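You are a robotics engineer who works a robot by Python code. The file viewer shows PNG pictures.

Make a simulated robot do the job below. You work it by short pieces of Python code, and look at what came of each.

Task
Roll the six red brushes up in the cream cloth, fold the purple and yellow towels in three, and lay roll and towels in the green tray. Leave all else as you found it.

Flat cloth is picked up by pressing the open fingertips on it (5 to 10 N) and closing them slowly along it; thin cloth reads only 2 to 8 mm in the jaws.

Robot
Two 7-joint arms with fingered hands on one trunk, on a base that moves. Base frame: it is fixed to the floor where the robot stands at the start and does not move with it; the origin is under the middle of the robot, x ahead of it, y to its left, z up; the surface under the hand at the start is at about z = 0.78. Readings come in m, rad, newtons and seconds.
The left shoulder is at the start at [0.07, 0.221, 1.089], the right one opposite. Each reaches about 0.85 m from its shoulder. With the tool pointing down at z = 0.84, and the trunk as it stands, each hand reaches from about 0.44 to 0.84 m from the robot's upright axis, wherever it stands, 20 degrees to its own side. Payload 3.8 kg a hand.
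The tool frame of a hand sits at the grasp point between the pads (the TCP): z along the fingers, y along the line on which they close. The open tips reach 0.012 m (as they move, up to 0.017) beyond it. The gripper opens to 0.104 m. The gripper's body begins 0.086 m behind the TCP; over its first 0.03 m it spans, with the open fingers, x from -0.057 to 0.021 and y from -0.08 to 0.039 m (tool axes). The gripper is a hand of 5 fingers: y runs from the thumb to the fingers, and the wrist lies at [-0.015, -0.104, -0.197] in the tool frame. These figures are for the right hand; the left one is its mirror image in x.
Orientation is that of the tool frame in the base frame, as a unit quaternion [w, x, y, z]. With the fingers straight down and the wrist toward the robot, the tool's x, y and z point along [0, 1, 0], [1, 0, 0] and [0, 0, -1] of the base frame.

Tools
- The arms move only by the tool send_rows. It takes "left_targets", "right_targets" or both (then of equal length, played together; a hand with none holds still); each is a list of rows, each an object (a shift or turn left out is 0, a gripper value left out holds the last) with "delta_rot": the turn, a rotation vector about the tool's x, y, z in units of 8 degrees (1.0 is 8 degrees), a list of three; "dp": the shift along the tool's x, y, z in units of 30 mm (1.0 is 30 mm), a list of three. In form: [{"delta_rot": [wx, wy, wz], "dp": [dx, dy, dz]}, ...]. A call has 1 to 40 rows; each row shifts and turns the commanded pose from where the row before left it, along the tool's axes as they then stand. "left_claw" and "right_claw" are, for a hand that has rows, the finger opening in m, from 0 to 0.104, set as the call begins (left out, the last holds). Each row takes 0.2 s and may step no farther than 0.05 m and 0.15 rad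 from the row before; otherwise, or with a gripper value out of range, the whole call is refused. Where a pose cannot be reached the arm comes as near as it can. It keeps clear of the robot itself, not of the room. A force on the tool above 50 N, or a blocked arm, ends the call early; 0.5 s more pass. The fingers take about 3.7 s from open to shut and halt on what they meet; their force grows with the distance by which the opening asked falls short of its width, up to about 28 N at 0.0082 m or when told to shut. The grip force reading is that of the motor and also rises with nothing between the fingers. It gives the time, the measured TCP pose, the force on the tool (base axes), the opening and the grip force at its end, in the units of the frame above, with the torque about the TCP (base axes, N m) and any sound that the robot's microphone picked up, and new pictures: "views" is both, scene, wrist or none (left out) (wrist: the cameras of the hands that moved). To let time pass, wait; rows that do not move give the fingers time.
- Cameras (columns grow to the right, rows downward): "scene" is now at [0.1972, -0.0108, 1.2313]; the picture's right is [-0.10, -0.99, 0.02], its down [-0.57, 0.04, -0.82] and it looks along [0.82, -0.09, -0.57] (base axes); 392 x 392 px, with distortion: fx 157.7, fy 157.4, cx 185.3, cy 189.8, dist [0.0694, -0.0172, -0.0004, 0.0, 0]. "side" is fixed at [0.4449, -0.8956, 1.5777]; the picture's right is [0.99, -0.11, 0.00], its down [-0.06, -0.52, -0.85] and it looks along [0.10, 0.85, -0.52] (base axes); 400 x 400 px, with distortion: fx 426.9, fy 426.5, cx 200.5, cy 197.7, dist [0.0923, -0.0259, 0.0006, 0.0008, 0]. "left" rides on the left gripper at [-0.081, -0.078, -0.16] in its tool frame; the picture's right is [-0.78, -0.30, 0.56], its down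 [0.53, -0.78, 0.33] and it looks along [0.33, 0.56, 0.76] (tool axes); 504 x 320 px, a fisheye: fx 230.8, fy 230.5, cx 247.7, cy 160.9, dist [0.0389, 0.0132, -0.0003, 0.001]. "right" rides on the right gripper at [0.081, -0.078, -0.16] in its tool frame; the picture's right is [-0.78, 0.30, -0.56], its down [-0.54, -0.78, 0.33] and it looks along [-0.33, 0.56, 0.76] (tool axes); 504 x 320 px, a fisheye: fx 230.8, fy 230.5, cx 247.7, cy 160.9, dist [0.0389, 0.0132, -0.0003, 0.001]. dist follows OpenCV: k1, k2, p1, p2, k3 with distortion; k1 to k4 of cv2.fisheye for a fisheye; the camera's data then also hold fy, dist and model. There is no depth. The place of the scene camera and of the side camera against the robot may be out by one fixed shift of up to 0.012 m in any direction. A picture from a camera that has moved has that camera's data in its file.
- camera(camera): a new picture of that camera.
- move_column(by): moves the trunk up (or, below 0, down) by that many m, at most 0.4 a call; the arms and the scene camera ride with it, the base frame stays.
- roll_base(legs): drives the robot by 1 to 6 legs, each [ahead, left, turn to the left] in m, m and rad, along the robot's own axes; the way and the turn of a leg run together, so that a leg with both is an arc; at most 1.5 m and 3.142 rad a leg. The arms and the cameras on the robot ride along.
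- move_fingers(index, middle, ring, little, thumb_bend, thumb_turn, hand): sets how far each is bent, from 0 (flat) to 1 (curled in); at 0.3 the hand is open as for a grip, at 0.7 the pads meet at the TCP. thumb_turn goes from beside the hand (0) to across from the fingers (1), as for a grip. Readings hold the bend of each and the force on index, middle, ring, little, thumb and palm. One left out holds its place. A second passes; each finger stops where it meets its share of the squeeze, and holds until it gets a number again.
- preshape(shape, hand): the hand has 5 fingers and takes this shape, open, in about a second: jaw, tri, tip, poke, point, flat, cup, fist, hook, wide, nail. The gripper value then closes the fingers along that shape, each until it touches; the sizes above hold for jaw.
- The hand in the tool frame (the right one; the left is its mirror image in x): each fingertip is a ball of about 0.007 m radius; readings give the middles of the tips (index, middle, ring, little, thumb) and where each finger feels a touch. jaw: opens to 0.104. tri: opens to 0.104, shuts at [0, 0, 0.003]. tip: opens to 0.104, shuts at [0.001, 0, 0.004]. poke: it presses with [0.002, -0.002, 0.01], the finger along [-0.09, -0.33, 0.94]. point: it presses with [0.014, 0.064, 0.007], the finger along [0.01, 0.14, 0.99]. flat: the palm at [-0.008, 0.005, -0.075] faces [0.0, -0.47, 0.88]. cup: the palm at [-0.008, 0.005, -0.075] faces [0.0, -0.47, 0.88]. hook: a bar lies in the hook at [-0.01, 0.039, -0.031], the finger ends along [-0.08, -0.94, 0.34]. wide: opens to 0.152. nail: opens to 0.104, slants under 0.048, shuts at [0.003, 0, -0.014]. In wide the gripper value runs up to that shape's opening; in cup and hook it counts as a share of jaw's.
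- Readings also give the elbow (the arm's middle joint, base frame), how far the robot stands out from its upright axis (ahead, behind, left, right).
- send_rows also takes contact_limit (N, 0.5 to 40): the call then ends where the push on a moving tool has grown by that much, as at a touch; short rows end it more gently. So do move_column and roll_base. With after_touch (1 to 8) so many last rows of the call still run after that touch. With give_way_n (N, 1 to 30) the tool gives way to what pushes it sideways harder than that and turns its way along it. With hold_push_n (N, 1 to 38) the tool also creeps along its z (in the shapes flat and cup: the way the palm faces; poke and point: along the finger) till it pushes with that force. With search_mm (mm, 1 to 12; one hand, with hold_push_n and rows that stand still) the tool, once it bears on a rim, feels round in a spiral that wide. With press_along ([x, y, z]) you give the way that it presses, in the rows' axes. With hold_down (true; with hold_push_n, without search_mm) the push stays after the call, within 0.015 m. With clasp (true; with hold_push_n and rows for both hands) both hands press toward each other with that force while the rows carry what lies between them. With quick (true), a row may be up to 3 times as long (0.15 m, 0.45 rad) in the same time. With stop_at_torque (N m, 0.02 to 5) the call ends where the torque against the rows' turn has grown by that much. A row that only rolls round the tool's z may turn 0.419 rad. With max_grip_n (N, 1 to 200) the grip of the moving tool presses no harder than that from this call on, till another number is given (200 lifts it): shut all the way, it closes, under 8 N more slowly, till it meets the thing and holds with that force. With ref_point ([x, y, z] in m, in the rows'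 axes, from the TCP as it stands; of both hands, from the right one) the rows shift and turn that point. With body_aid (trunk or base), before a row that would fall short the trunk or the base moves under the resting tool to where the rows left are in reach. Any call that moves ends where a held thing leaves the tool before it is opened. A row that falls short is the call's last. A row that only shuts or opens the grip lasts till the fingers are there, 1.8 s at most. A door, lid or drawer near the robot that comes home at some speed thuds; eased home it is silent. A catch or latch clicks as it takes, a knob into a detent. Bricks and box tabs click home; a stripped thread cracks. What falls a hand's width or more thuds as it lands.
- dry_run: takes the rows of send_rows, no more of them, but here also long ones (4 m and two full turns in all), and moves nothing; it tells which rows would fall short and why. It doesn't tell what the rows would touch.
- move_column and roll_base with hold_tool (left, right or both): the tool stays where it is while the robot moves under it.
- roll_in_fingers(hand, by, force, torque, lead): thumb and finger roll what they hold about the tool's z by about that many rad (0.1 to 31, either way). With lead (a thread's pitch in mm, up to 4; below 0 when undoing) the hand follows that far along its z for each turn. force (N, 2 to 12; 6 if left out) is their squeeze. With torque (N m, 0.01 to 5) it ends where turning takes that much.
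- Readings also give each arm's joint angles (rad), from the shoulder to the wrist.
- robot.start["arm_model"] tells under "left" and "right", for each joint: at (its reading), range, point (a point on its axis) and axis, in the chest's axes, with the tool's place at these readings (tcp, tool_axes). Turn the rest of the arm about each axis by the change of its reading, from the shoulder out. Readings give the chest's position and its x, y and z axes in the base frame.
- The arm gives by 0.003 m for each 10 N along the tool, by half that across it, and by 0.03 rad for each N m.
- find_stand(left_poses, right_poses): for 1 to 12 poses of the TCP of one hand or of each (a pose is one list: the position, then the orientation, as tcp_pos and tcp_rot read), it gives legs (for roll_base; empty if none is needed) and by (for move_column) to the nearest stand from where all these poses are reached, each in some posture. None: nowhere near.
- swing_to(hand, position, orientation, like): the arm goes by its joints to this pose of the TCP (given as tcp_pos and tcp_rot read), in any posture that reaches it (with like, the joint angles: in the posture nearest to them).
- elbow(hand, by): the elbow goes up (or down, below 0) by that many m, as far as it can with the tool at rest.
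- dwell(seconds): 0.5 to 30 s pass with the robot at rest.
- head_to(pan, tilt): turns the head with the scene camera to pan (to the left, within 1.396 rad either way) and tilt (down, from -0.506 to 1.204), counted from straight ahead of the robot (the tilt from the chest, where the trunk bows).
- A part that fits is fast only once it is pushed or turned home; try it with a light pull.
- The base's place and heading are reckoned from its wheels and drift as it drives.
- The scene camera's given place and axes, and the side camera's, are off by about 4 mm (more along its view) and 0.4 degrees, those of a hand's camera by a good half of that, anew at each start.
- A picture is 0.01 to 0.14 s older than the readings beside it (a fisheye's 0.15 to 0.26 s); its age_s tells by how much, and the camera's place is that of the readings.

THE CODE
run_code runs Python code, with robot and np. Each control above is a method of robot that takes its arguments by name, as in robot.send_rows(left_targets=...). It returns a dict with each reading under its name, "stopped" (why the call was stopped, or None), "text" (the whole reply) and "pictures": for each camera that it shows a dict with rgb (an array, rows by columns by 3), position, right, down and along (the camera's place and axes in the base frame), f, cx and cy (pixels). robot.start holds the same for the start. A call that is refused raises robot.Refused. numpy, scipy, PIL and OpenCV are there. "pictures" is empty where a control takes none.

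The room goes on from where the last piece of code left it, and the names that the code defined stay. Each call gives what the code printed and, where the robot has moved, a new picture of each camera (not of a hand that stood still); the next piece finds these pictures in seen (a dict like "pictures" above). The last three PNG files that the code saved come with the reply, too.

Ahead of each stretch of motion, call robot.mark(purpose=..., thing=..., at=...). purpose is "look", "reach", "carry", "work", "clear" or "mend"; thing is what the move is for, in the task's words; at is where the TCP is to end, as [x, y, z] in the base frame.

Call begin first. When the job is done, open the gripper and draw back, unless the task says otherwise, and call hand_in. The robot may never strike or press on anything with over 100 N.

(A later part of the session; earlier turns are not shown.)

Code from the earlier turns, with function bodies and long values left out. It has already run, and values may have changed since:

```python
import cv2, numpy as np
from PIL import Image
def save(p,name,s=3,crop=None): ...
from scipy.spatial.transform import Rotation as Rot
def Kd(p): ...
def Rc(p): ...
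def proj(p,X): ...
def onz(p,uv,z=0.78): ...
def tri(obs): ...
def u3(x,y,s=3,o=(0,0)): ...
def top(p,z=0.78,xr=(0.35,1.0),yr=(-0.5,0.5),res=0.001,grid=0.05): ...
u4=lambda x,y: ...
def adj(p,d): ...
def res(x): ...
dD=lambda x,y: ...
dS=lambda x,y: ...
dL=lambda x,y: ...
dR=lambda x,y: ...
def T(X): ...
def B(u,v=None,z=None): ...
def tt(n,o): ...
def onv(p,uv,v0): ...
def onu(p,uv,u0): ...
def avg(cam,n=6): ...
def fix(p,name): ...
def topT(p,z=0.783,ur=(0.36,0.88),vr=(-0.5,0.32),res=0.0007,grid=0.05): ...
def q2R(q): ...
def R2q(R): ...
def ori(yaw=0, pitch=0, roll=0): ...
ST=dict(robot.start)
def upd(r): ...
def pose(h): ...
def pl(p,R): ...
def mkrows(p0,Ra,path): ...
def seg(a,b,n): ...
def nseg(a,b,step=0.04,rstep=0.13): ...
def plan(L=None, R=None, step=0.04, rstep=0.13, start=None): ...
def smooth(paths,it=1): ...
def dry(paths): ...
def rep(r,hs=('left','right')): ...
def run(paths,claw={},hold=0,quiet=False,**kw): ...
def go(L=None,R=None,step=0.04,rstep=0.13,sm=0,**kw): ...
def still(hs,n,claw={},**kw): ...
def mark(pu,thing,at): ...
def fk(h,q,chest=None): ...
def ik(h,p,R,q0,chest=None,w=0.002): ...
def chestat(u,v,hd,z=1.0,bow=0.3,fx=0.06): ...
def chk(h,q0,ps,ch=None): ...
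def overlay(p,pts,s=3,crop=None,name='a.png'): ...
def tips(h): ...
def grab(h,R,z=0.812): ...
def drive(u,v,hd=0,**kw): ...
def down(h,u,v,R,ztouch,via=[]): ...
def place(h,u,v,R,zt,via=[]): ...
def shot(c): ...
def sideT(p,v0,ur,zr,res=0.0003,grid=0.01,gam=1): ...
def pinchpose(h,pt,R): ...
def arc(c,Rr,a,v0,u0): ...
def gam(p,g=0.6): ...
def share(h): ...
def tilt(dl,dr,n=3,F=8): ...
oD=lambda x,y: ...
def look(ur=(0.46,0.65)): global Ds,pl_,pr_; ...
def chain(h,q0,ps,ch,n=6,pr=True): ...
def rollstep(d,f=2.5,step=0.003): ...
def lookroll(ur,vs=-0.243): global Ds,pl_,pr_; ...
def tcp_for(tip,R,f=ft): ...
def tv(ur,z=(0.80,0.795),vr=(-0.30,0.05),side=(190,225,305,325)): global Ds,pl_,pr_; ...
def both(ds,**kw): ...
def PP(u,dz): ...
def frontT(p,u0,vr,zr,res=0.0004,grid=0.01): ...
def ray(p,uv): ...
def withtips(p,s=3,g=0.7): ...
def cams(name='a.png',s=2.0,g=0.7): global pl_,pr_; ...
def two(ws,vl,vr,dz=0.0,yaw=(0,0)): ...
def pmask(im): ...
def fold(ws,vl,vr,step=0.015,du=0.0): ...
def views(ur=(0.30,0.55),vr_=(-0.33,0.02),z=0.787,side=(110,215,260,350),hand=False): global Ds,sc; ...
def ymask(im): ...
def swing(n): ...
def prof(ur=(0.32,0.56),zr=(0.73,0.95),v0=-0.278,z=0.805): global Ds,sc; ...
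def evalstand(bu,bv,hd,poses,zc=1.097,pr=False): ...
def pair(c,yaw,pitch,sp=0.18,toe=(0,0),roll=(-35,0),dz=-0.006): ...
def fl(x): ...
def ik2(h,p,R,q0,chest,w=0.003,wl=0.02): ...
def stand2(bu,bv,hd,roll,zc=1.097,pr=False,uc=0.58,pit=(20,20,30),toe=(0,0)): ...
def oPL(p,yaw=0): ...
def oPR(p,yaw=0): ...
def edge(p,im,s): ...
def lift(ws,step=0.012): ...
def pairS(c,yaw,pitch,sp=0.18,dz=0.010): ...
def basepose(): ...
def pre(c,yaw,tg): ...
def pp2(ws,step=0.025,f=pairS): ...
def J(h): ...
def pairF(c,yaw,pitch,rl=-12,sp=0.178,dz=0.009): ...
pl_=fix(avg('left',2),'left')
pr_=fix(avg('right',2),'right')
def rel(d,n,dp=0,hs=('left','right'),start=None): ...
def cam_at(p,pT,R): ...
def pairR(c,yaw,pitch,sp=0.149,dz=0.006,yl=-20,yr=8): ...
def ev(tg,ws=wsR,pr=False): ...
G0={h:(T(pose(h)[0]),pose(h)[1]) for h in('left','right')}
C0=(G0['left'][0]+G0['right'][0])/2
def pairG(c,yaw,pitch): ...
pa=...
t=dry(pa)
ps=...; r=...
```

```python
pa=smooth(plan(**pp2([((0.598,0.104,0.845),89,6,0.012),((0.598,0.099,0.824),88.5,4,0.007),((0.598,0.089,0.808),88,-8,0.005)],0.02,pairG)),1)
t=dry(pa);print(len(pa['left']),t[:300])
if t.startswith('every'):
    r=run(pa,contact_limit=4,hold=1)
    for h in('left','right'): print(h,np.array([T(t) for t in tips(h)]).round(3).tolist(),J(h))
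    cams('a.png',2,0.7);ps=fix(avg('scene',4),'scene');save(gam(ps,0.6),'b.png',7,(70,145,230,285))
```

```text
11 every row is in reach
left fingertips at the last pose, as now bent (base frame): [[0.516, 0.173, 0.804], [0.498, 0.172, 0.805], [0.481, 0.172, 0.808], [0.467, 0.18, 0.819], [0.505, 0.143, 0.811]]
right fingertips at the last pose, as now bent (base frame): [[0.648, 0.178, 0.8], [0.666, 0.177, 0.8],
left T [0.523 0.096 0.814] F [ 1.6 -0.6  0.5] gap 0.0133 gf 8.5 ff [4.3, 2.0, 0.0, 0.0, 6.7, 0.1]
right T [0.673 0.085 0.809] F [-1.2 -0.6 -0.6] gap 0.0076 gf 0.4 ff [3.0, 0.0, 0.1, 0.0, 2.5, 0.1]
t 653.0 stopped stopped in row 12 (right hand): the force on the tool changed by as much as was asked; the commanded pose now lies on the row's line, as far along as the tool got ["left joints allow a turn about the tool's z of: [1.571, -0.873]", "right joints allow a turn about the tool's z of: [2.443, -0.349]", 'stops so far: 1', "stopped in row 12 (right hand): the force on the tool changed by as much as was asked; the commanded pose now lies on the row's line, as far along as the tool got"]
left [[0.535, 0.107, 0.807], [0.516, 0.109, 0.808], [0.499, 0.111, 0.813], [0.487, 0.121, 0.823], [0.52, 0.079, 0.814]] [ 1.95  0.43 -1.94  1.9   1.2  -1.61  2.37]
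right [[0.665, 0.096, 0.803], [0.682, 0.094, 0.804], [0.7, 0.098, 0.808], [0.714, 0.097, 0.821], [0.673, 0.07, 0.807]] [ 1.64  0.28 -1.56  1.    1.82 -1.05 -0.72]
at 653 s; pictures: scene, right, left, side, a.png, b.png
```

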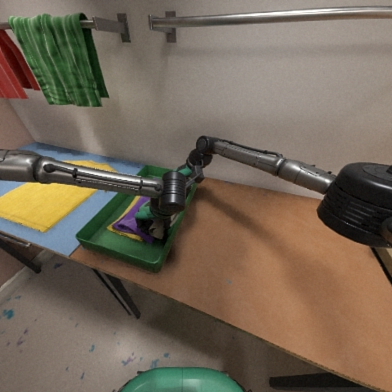

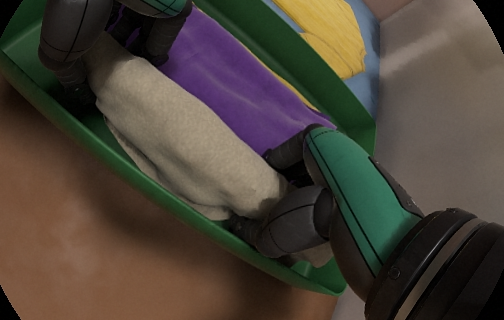

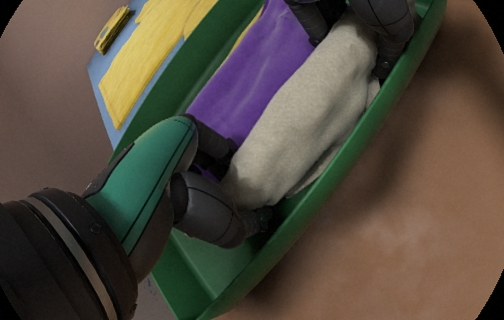

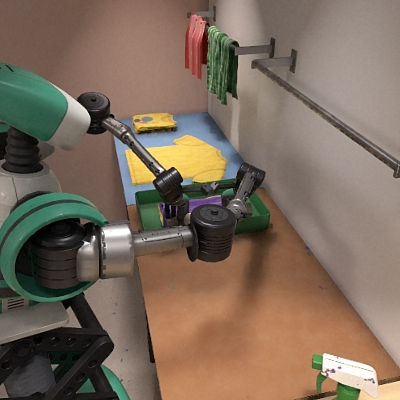

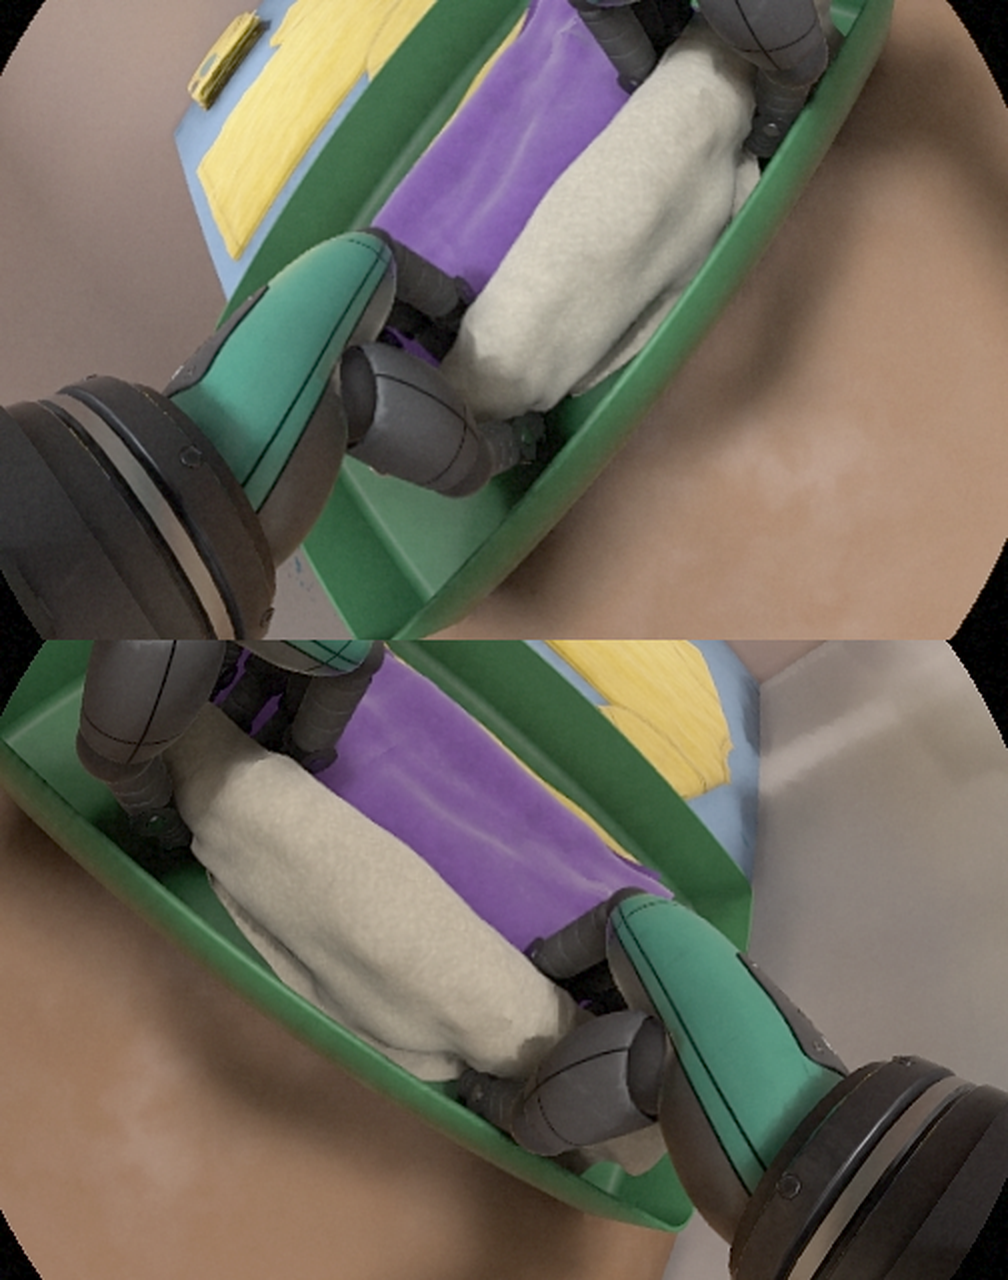

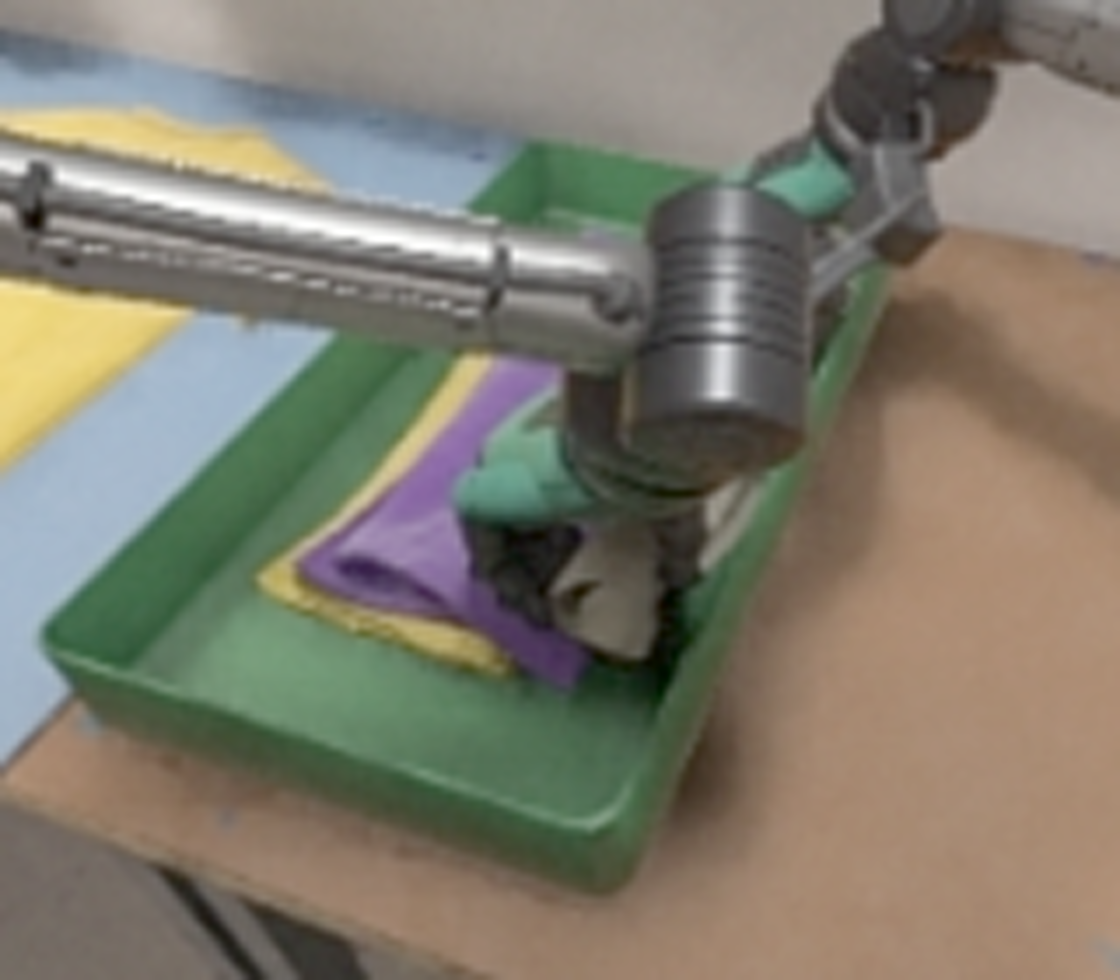

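```python
mark('clear','the roll',(0.523,0.11,0.90))
pa=rel((0,0.009,0.001),5,-2)
pb=rel((0,0.005,0.014),5,0,start={h:pa[h][-1] for h in pa})
pc=rel((0,-0.002,0.03),4,4,start={h:pb[h][-1] for h in pa})
pd=rel((0,0.0,0.045),2,4,start={h:pc[h][-1] for h in pa})
pa={h:pa[h]+pb[h]+pc[h]+pd[h] for h in pa}
t=dry(pa);print(t[:40])
r=run(pa,claw={'left':0.06,'right':0.058})
cams('a.png',2,0.7);ps=fix(avg('scene',4),'scene');save(gam(ps,0.6),'b.png',7,(70,145,230,285))
ims=[topT(gam(q,0.8),z,(0.40,0.80),(0.02,0.30),0.0006,0.02) for q,z in ((pl_,0.81),(pr_,0.803))]
Image.fromarray(np.hstack(ims)).save('c.png')
```

```text
every row is in reach
left fingertips at
left T [0.523 0.108 0.903] F [ 0.7  0.  -0.1] gap 0.0607 gf 0.0 ff [0.0, 0.0, 0.0, 0.0, 0.0, 0.0]
right T [0.673 0.098 0.899] F [ 0.3 -0.3 -0.1] gap 0.0605 gf 0.0 ff [0.0, 0.0, 0.1, 0.1, 0.0, 0.0]
t 657.1 stopped None ["left joints allow a turn about the tool's z of: [4.887, -0.873]", "right joints allow a turn about the tool's z of: [2.618, -0.524]", 'stops so far: 1']
at 657 s; pictures: scene, right, left, side, a.png, b.png, c.png
```

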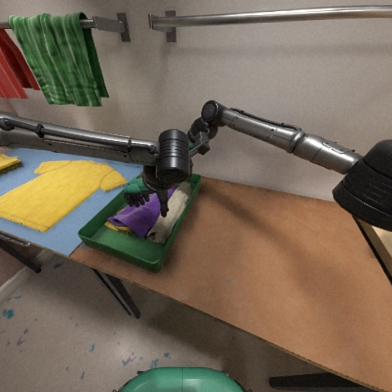

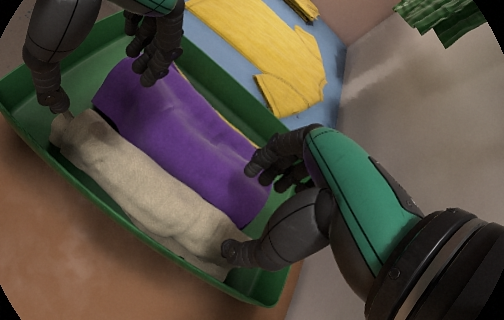

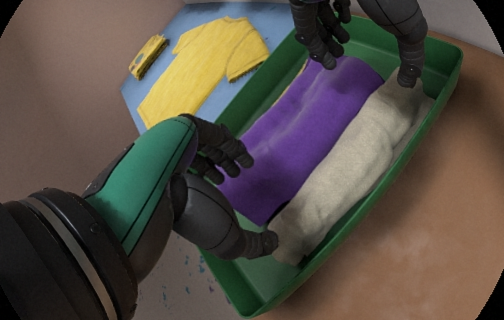

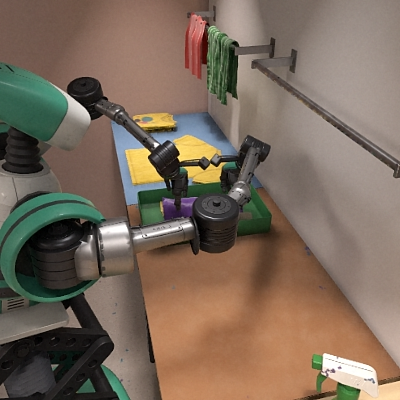

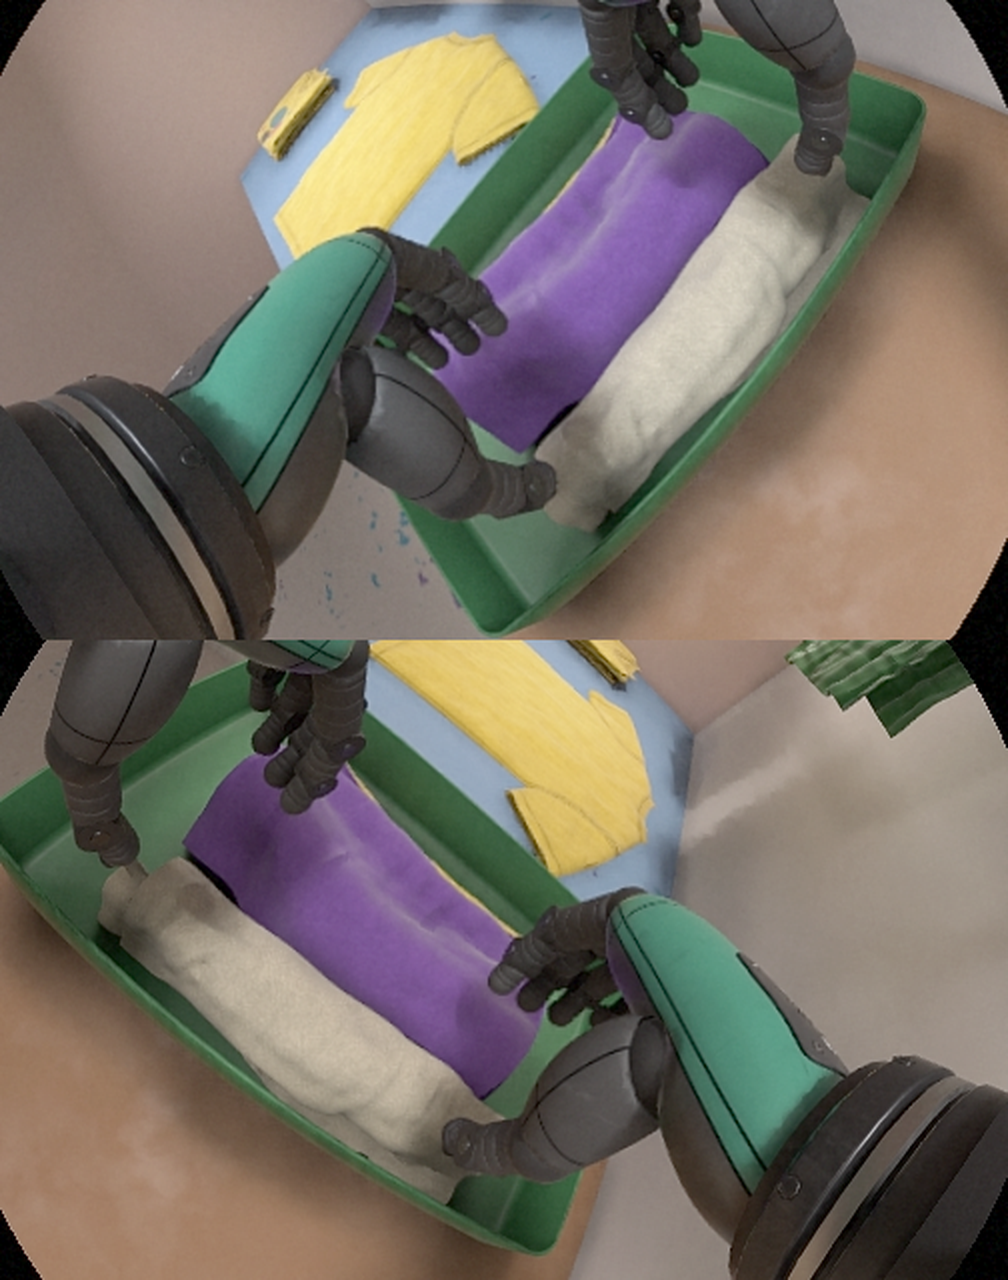

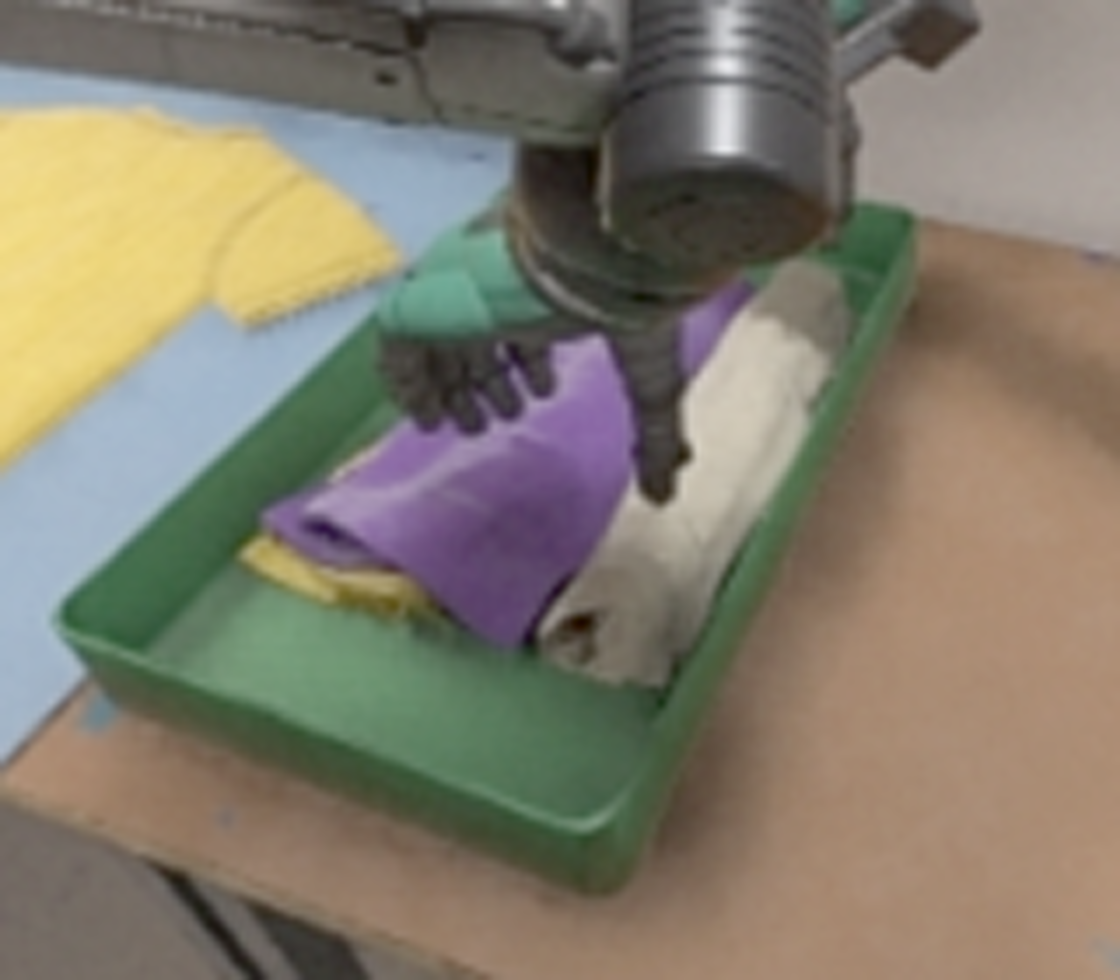

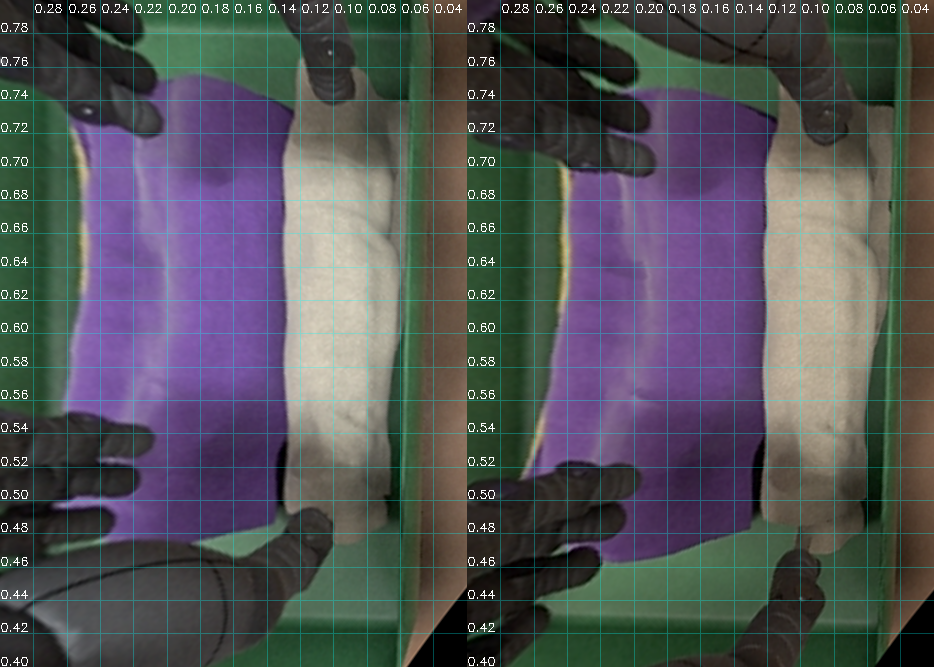

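```python
ps=fix(avg('scene',10),'scene');save(gam(ps,0.6),'a.png',15,(95,190,175,255))
pl_=fix(avg('left',4),'left');pr_=fix(avg('right',4),'right')
save(gam(pr_,0.6),'b.png',4.5,(40,30,300,290));save(gam(pl_,0.6),'c.png',4.5,(200,30,460,290))
```

```text
at 657 s; pictures: a.png, b.png, c.png
```

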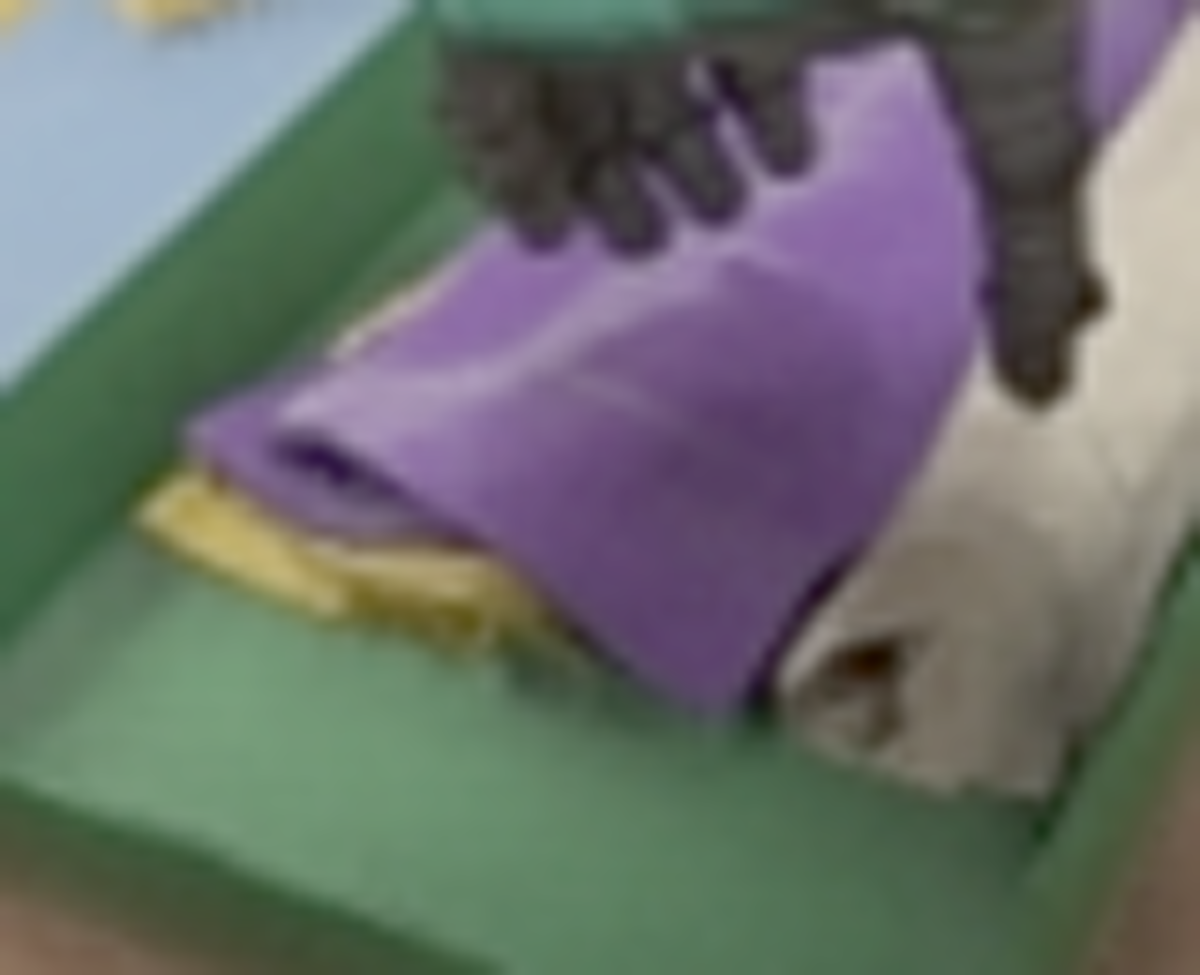

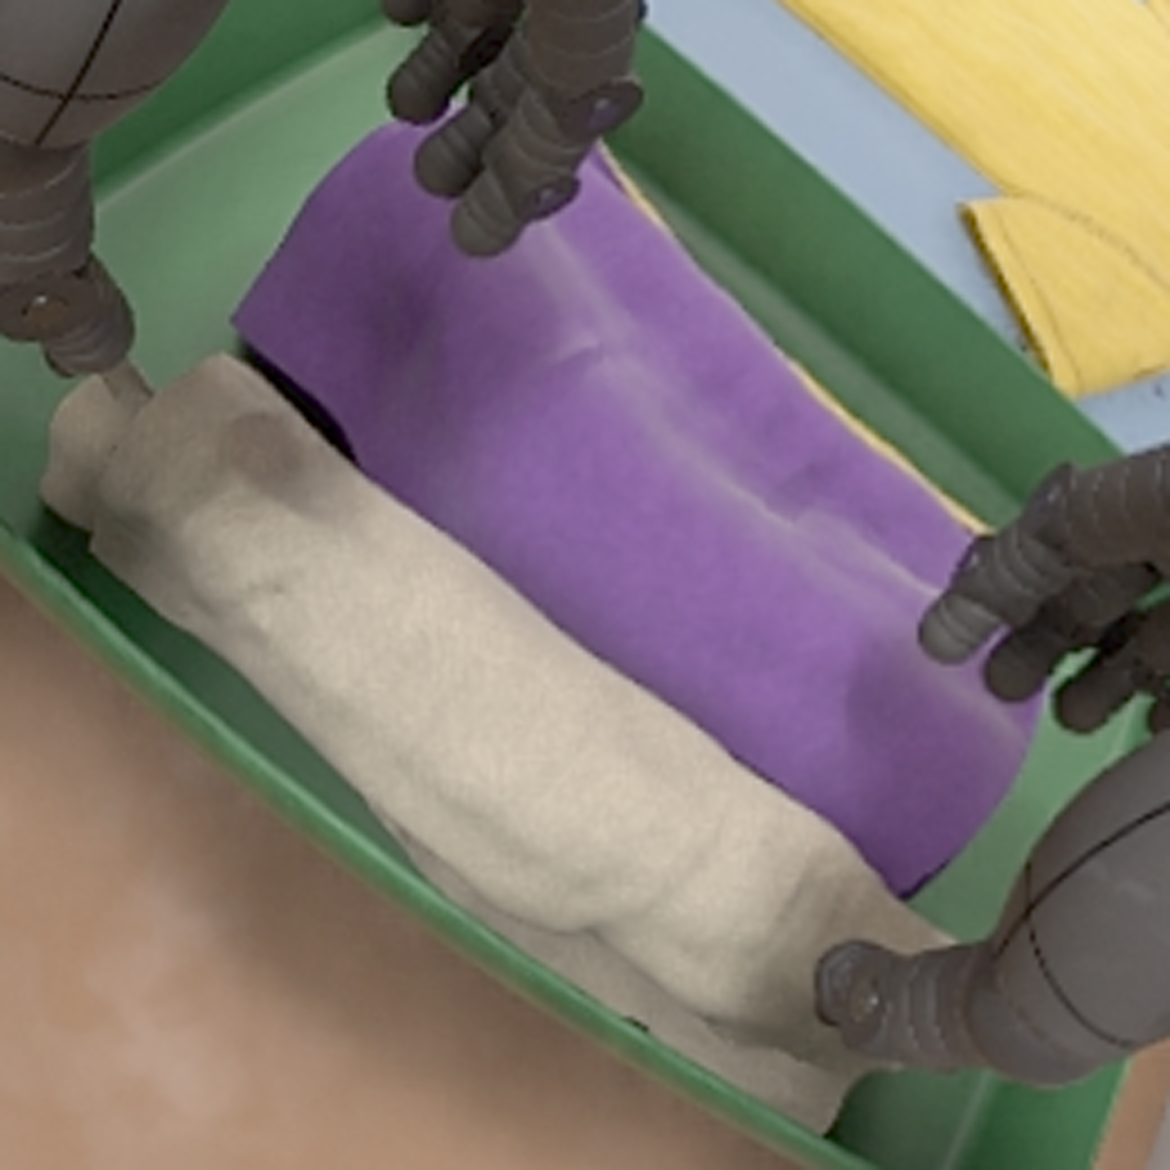

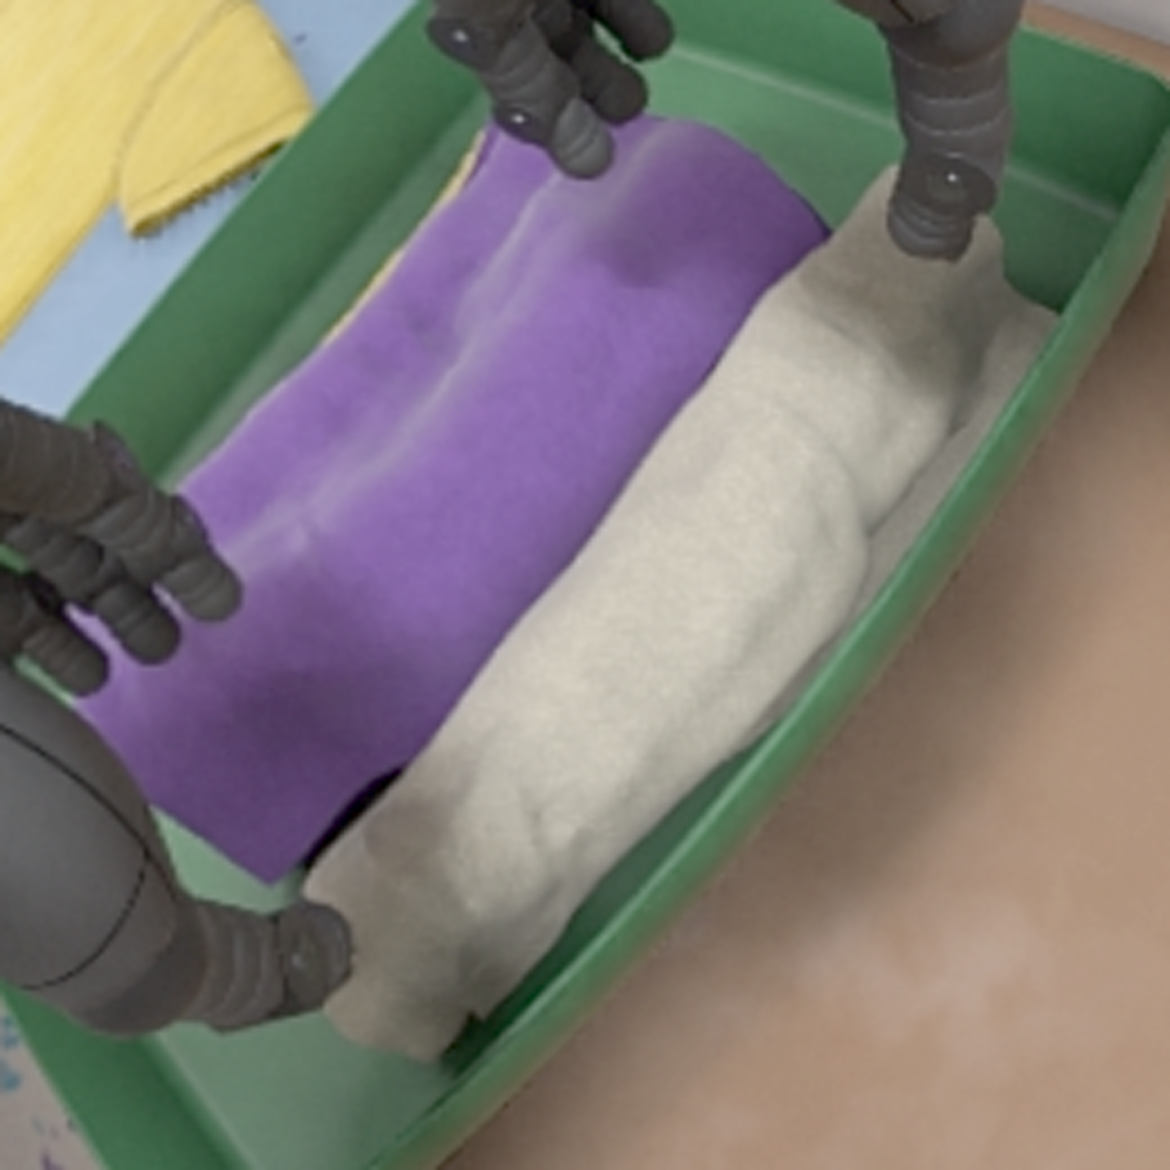

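```python
S=lambda x,y:(95+x/15,190+y/15);PR=lambda x,y:(40+x/4.5,30+y/4.5);PL=lambda x,y:(200+x/4.5,30+y/4.5)
for n,uv,z in [('y left',(135,515),0.79),('y B end',(330,615),0.79),('y loop',(490,650),0.79),('y T edge',(610,685),0.79),('p corner',(725,720),0.79),('p flap',(185,435),0.81),('p fold',(270,430),0.825)]:
    print(n,T(onz(ps,S(*uv),z)))
tt('p corner',[(ps,S(725,720)),(pl_,PL(272,882)),(pr_,PR(232,320))])
tt('crest1',[(pl_,PL(305,520)),(pr_,PR(600,348))])
tt('crest1 s',[(ps,S(735,255)),(pl_,PL(305,520)),(pr_,PR(600,348))])
tt('crest2',[(pl_,PL(465,345)),(pr_,PR(790,520))])
tt('p far corner',[(pl_,PL(830,235)),(pr_,PR(905,895))])
tt('roll kink',[(pl_,PL(866,540)),(pr_,PR(585,930))])
tt('roll tail corner',[(pl_,PL(1058,316)),(pr_,PR(830,1130))])
Ds=fix(avg('side',4),'side');save(gam(Ds,0.7),'a.png',8,(125,160,285,260))
Image.fromarray(np.hstack([topT(gam(q,0.8),0.843,(0.35,0.87),(-0.02,0.34),0.0007,0.05) for q in (ps,Ds)])).save('b.png')
```

```text
y left [0.486 0.281 0.79 ]
y B end [0.478 0.226 0.79 ]
y loop [0.481 0.189 0.79 ]
y T edge [0.482 0.161 0.79 ]
p corner [0.482 0.135 0.79 ]
p flap [0.496 0.269 0.81 ]
p fold [0.494 0.241 0.825]
p corner [0.46  0.197 0.794] table [0.481 0.137 0.794] [0.0039, 0.0061, 0.0024]
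crest1 [0.546 0.238 0.856] table [0.572 0.166 0.856] [0.0042, 0.0042]
crest1 s [0.542 0.253 0.829] table [0.57  0.182 0.829] [0.007, 0.0083, 0.0013]
crest2 [0.608 0.247 0.848] table [0.635 0.168 0.848] [0.0043, 0.0043]
p far corner [0.684 0.186 0.857] table [0.702 0.098 0.857] [0.0037, 0.0037]
roll kink [0.634 0.138 0.837] table [0.646 0.057 0.837] [0.0034, 0.0034]
roll tail corner [0.697 0.133 0.856] table [0.709 0.043 0.856] [0.0036, 0.0036]
at 657 s; pictures: a.png, b.png
```

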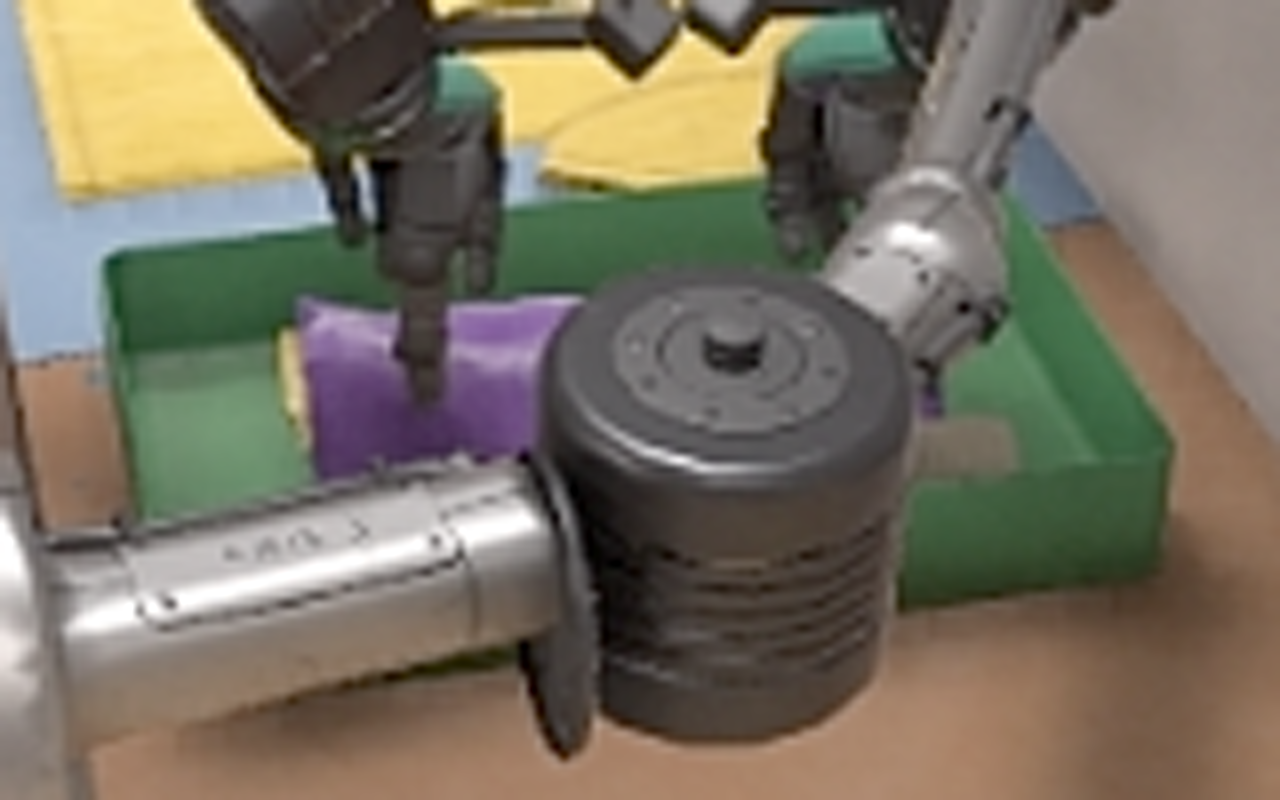

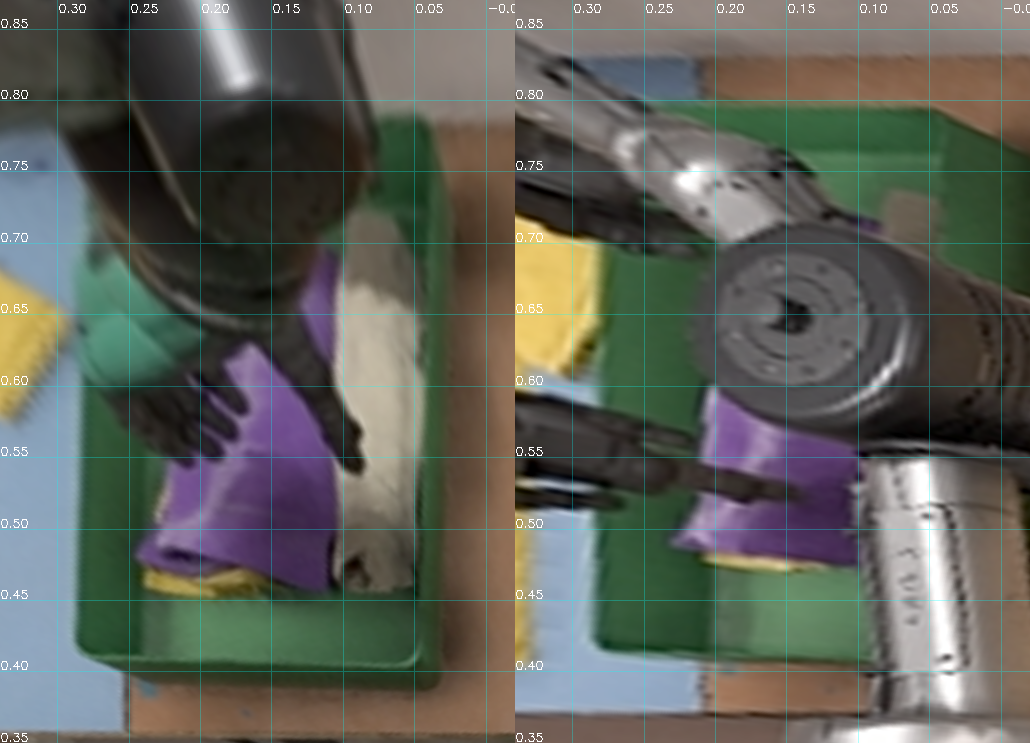

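```python
pL,RL=pose('left')
for P,y,p in [((0.46,0.27,0.92),-5,25),((0.47,0.26,0.91),0,30),((0.45,0.28,0.93),-15,20),((0.44,0.24,0.92),10,20)]:
    q=cam_at(pl_,P,ori(y,p))
    uv=[np.round(proj(q,B(x))) for x in [(0.48,0.28,0.79),(0.48,0.2,0.80),(0.48,0.13,0.79),(0.47,0.06,0.80)]]
    pa=smooth(plan(L=[((0.51,0.17,0.93),ori(45,8)),(P,ori(y,p))],R=[((0.64,0.0,0.94),ori(65,8)),((0.55,-0.17,0.96),ori(25,15))],step=0.035),1)
    print(P,y,p,T(q['position']).round(2),uv,dry(pa).split('left fingertips')[0][:250])
    chain('left',ST['left_joint angles'],[(P,ori(y,p))],chestat(0.082,-0.123,np.radians(19),1.097,0.207,0.03),n=10)
```

```text
(0.46, 0.27, 0.92) -5 25 [0.32 0.2  1.03] [array([[308., 251.]]), array([[361., 212.]]), array([[410., 182.]]), array([[457., 146.]])] right hand would fall short: row 12, 13 (row 12: joint 4 at its end (1 is at the shoulder); short by 0.019 m and 0.07 rad; the last pose is in reach with the trunk moved by 0.1 m; with body_aid the robot looks for a place from which the rows are in r
l [0.46 0.27 0.92] [ 2.22  1.75 -2.11  2.39  1.   -0.52  0.5 ] 0.0 0.0 elb [-0.04  0.38  1.06] wr [0.28 0.3  1.05]
(0.47, 0.26, 0.91) 0 30 [0.32 0.18 1.01] [array([[302., 264.]]), array([[360., 229.]]), array([[418., 200.]]), array([[474., 163.]])] right hand would fall short: row 11, 12 (row 11: joint 4 at its end (1 is at the shoulder); short by 0.015 m and 0.052 rad; the last pose is in reach with the trunk moved by 0.1 m; with body_aid the robot looks for a place from which the rows are in 
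l [0.47 0.26 0.91] [ 2.21  1.71 -2.22  2.44  0.48 -0.51  0.99] 0.0 0.002 elb [-0.03  0.38  1.07] wr [0.28 0.28 1.03]
(0.45, 0.28, 0.93) -15 20 [0.31 0.24 1.05] [array([[310., 238.]]), array([[353., 194.]]), array([[391., 162.]]), array([[427., 125.]])] right hand would fall short: row 13, 14 (row 13: joint 4 at its end (1 is at the shoulder); short by 0.022 m and 0.087 rad; the last pose is in reach with the trunk moved by 0.1 m; with body_aid the robot looks for a place from which the rows are in 
l [0.45 0.28 0.93] [ 2.29  1.74 -2.08  2.27  1.56 -0.63 -0.07] 0.0 0.0 elb [-0.03  0.38  1.06] wr [0.29 0.34 1.08]
(0.44, 0.24, 0.92) 10 20 [0.33 0.14 1.04] [array([[288., 233.]]), array([[339., 210.]]), array([[395., 192.]]), array([[452., 168.]])] left hand would fall short: row 9, 10, 11 (row 9: joint 4 at its end (1 is at the shoulder); short by 0.007 m and 0.035 rad; the last pose is in reach with the trunk moved by 0.05 m; with body_aid the robot looks for a place from which the rows are i
l [0.44 0.24 0.92] [ 2.3   1.61 -2.14  2.49  0.79 -0.89  1.  ] 0.018 0.018 elb [-0.    0.39  1.08] wr [0.29 0.24 1.08]
at 657 s; pictures: scene, side
```

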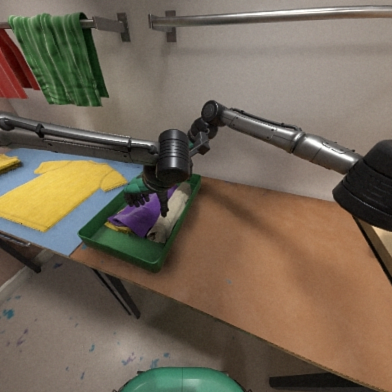

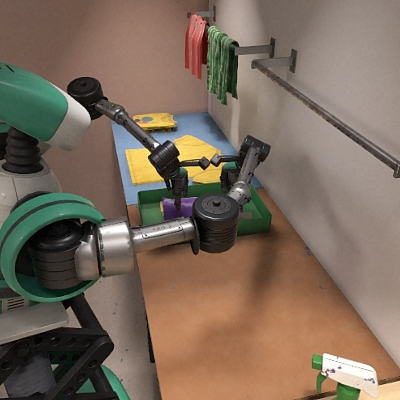

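```python
mark('clear','the roll and towels in the tray',(0.465,0.27,0.93))
pa=smooth(plan(L=[((0.51,0.17,0.935),ori(45,8)),((0.465,0.27,0.93),ori(-3,26))],R=[((0.665,0.02,0.94),ori(78,6)),((0.64,-0.09,0.97),ori(50,10))],step=0.035),1)
t=dry(pa);print(t[:200])
if t.startswith('every'):
    r=run(pa,hold=1);print(T(ST['right_elbow']),T(ST['left_elbow']))
    shot('left');pl_=fix(avg('left',5),'left');pr_=fix(avg('right',3),'right');ps=fix(avg('scene',8),'scene');Ds=fix(avg('side',4),'side')
    save(gam(pl_,0.65),'a.png',4.5,(250,40,504,300));save(gam(ps,0.65),'b.png',9,(75,155,210,275));save(gam(Ds,0.7),'c.png',8,(125,160,285,260))
```

```text
every row is in reach
left fingertips at the last pose, as now bent (base frame): [[0.462, 0.323, 0.943], [0.46, 0.34, 0.943], [0.457, 0.357, 0.946], [0.453, 0.371, 0.959], [0.394, 0.324, 0.91]]
right
left T [0.465 0.27  0.93 ] F [ 1.  -0.1 -0.1] gap 0.0607 gf 0.1 ff [0.0, 0.1, 0.0, 0.0, 0.1, 0.1]
right T [ 0.64  -0.091  0.969] F [ 0.5 -0.4  0.1] gap 0.0605 gf 0.1 ff [0.0, 0.0, 0.0, 0.0, 0.1, 0.0]
t 660.0 stopped None ["left joints allow a turn about the tool's z of: [0.0, -0.349]", "right joints allow a turn about the tool's z of: [2.618, -3.316]", 'stops so far: 1']
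[ 0.437 -0.508  1.105] [-0.034  0.38   1.065]
at 660 s; pictures: scene, right, left, side, a.png, b.png, c.png
```

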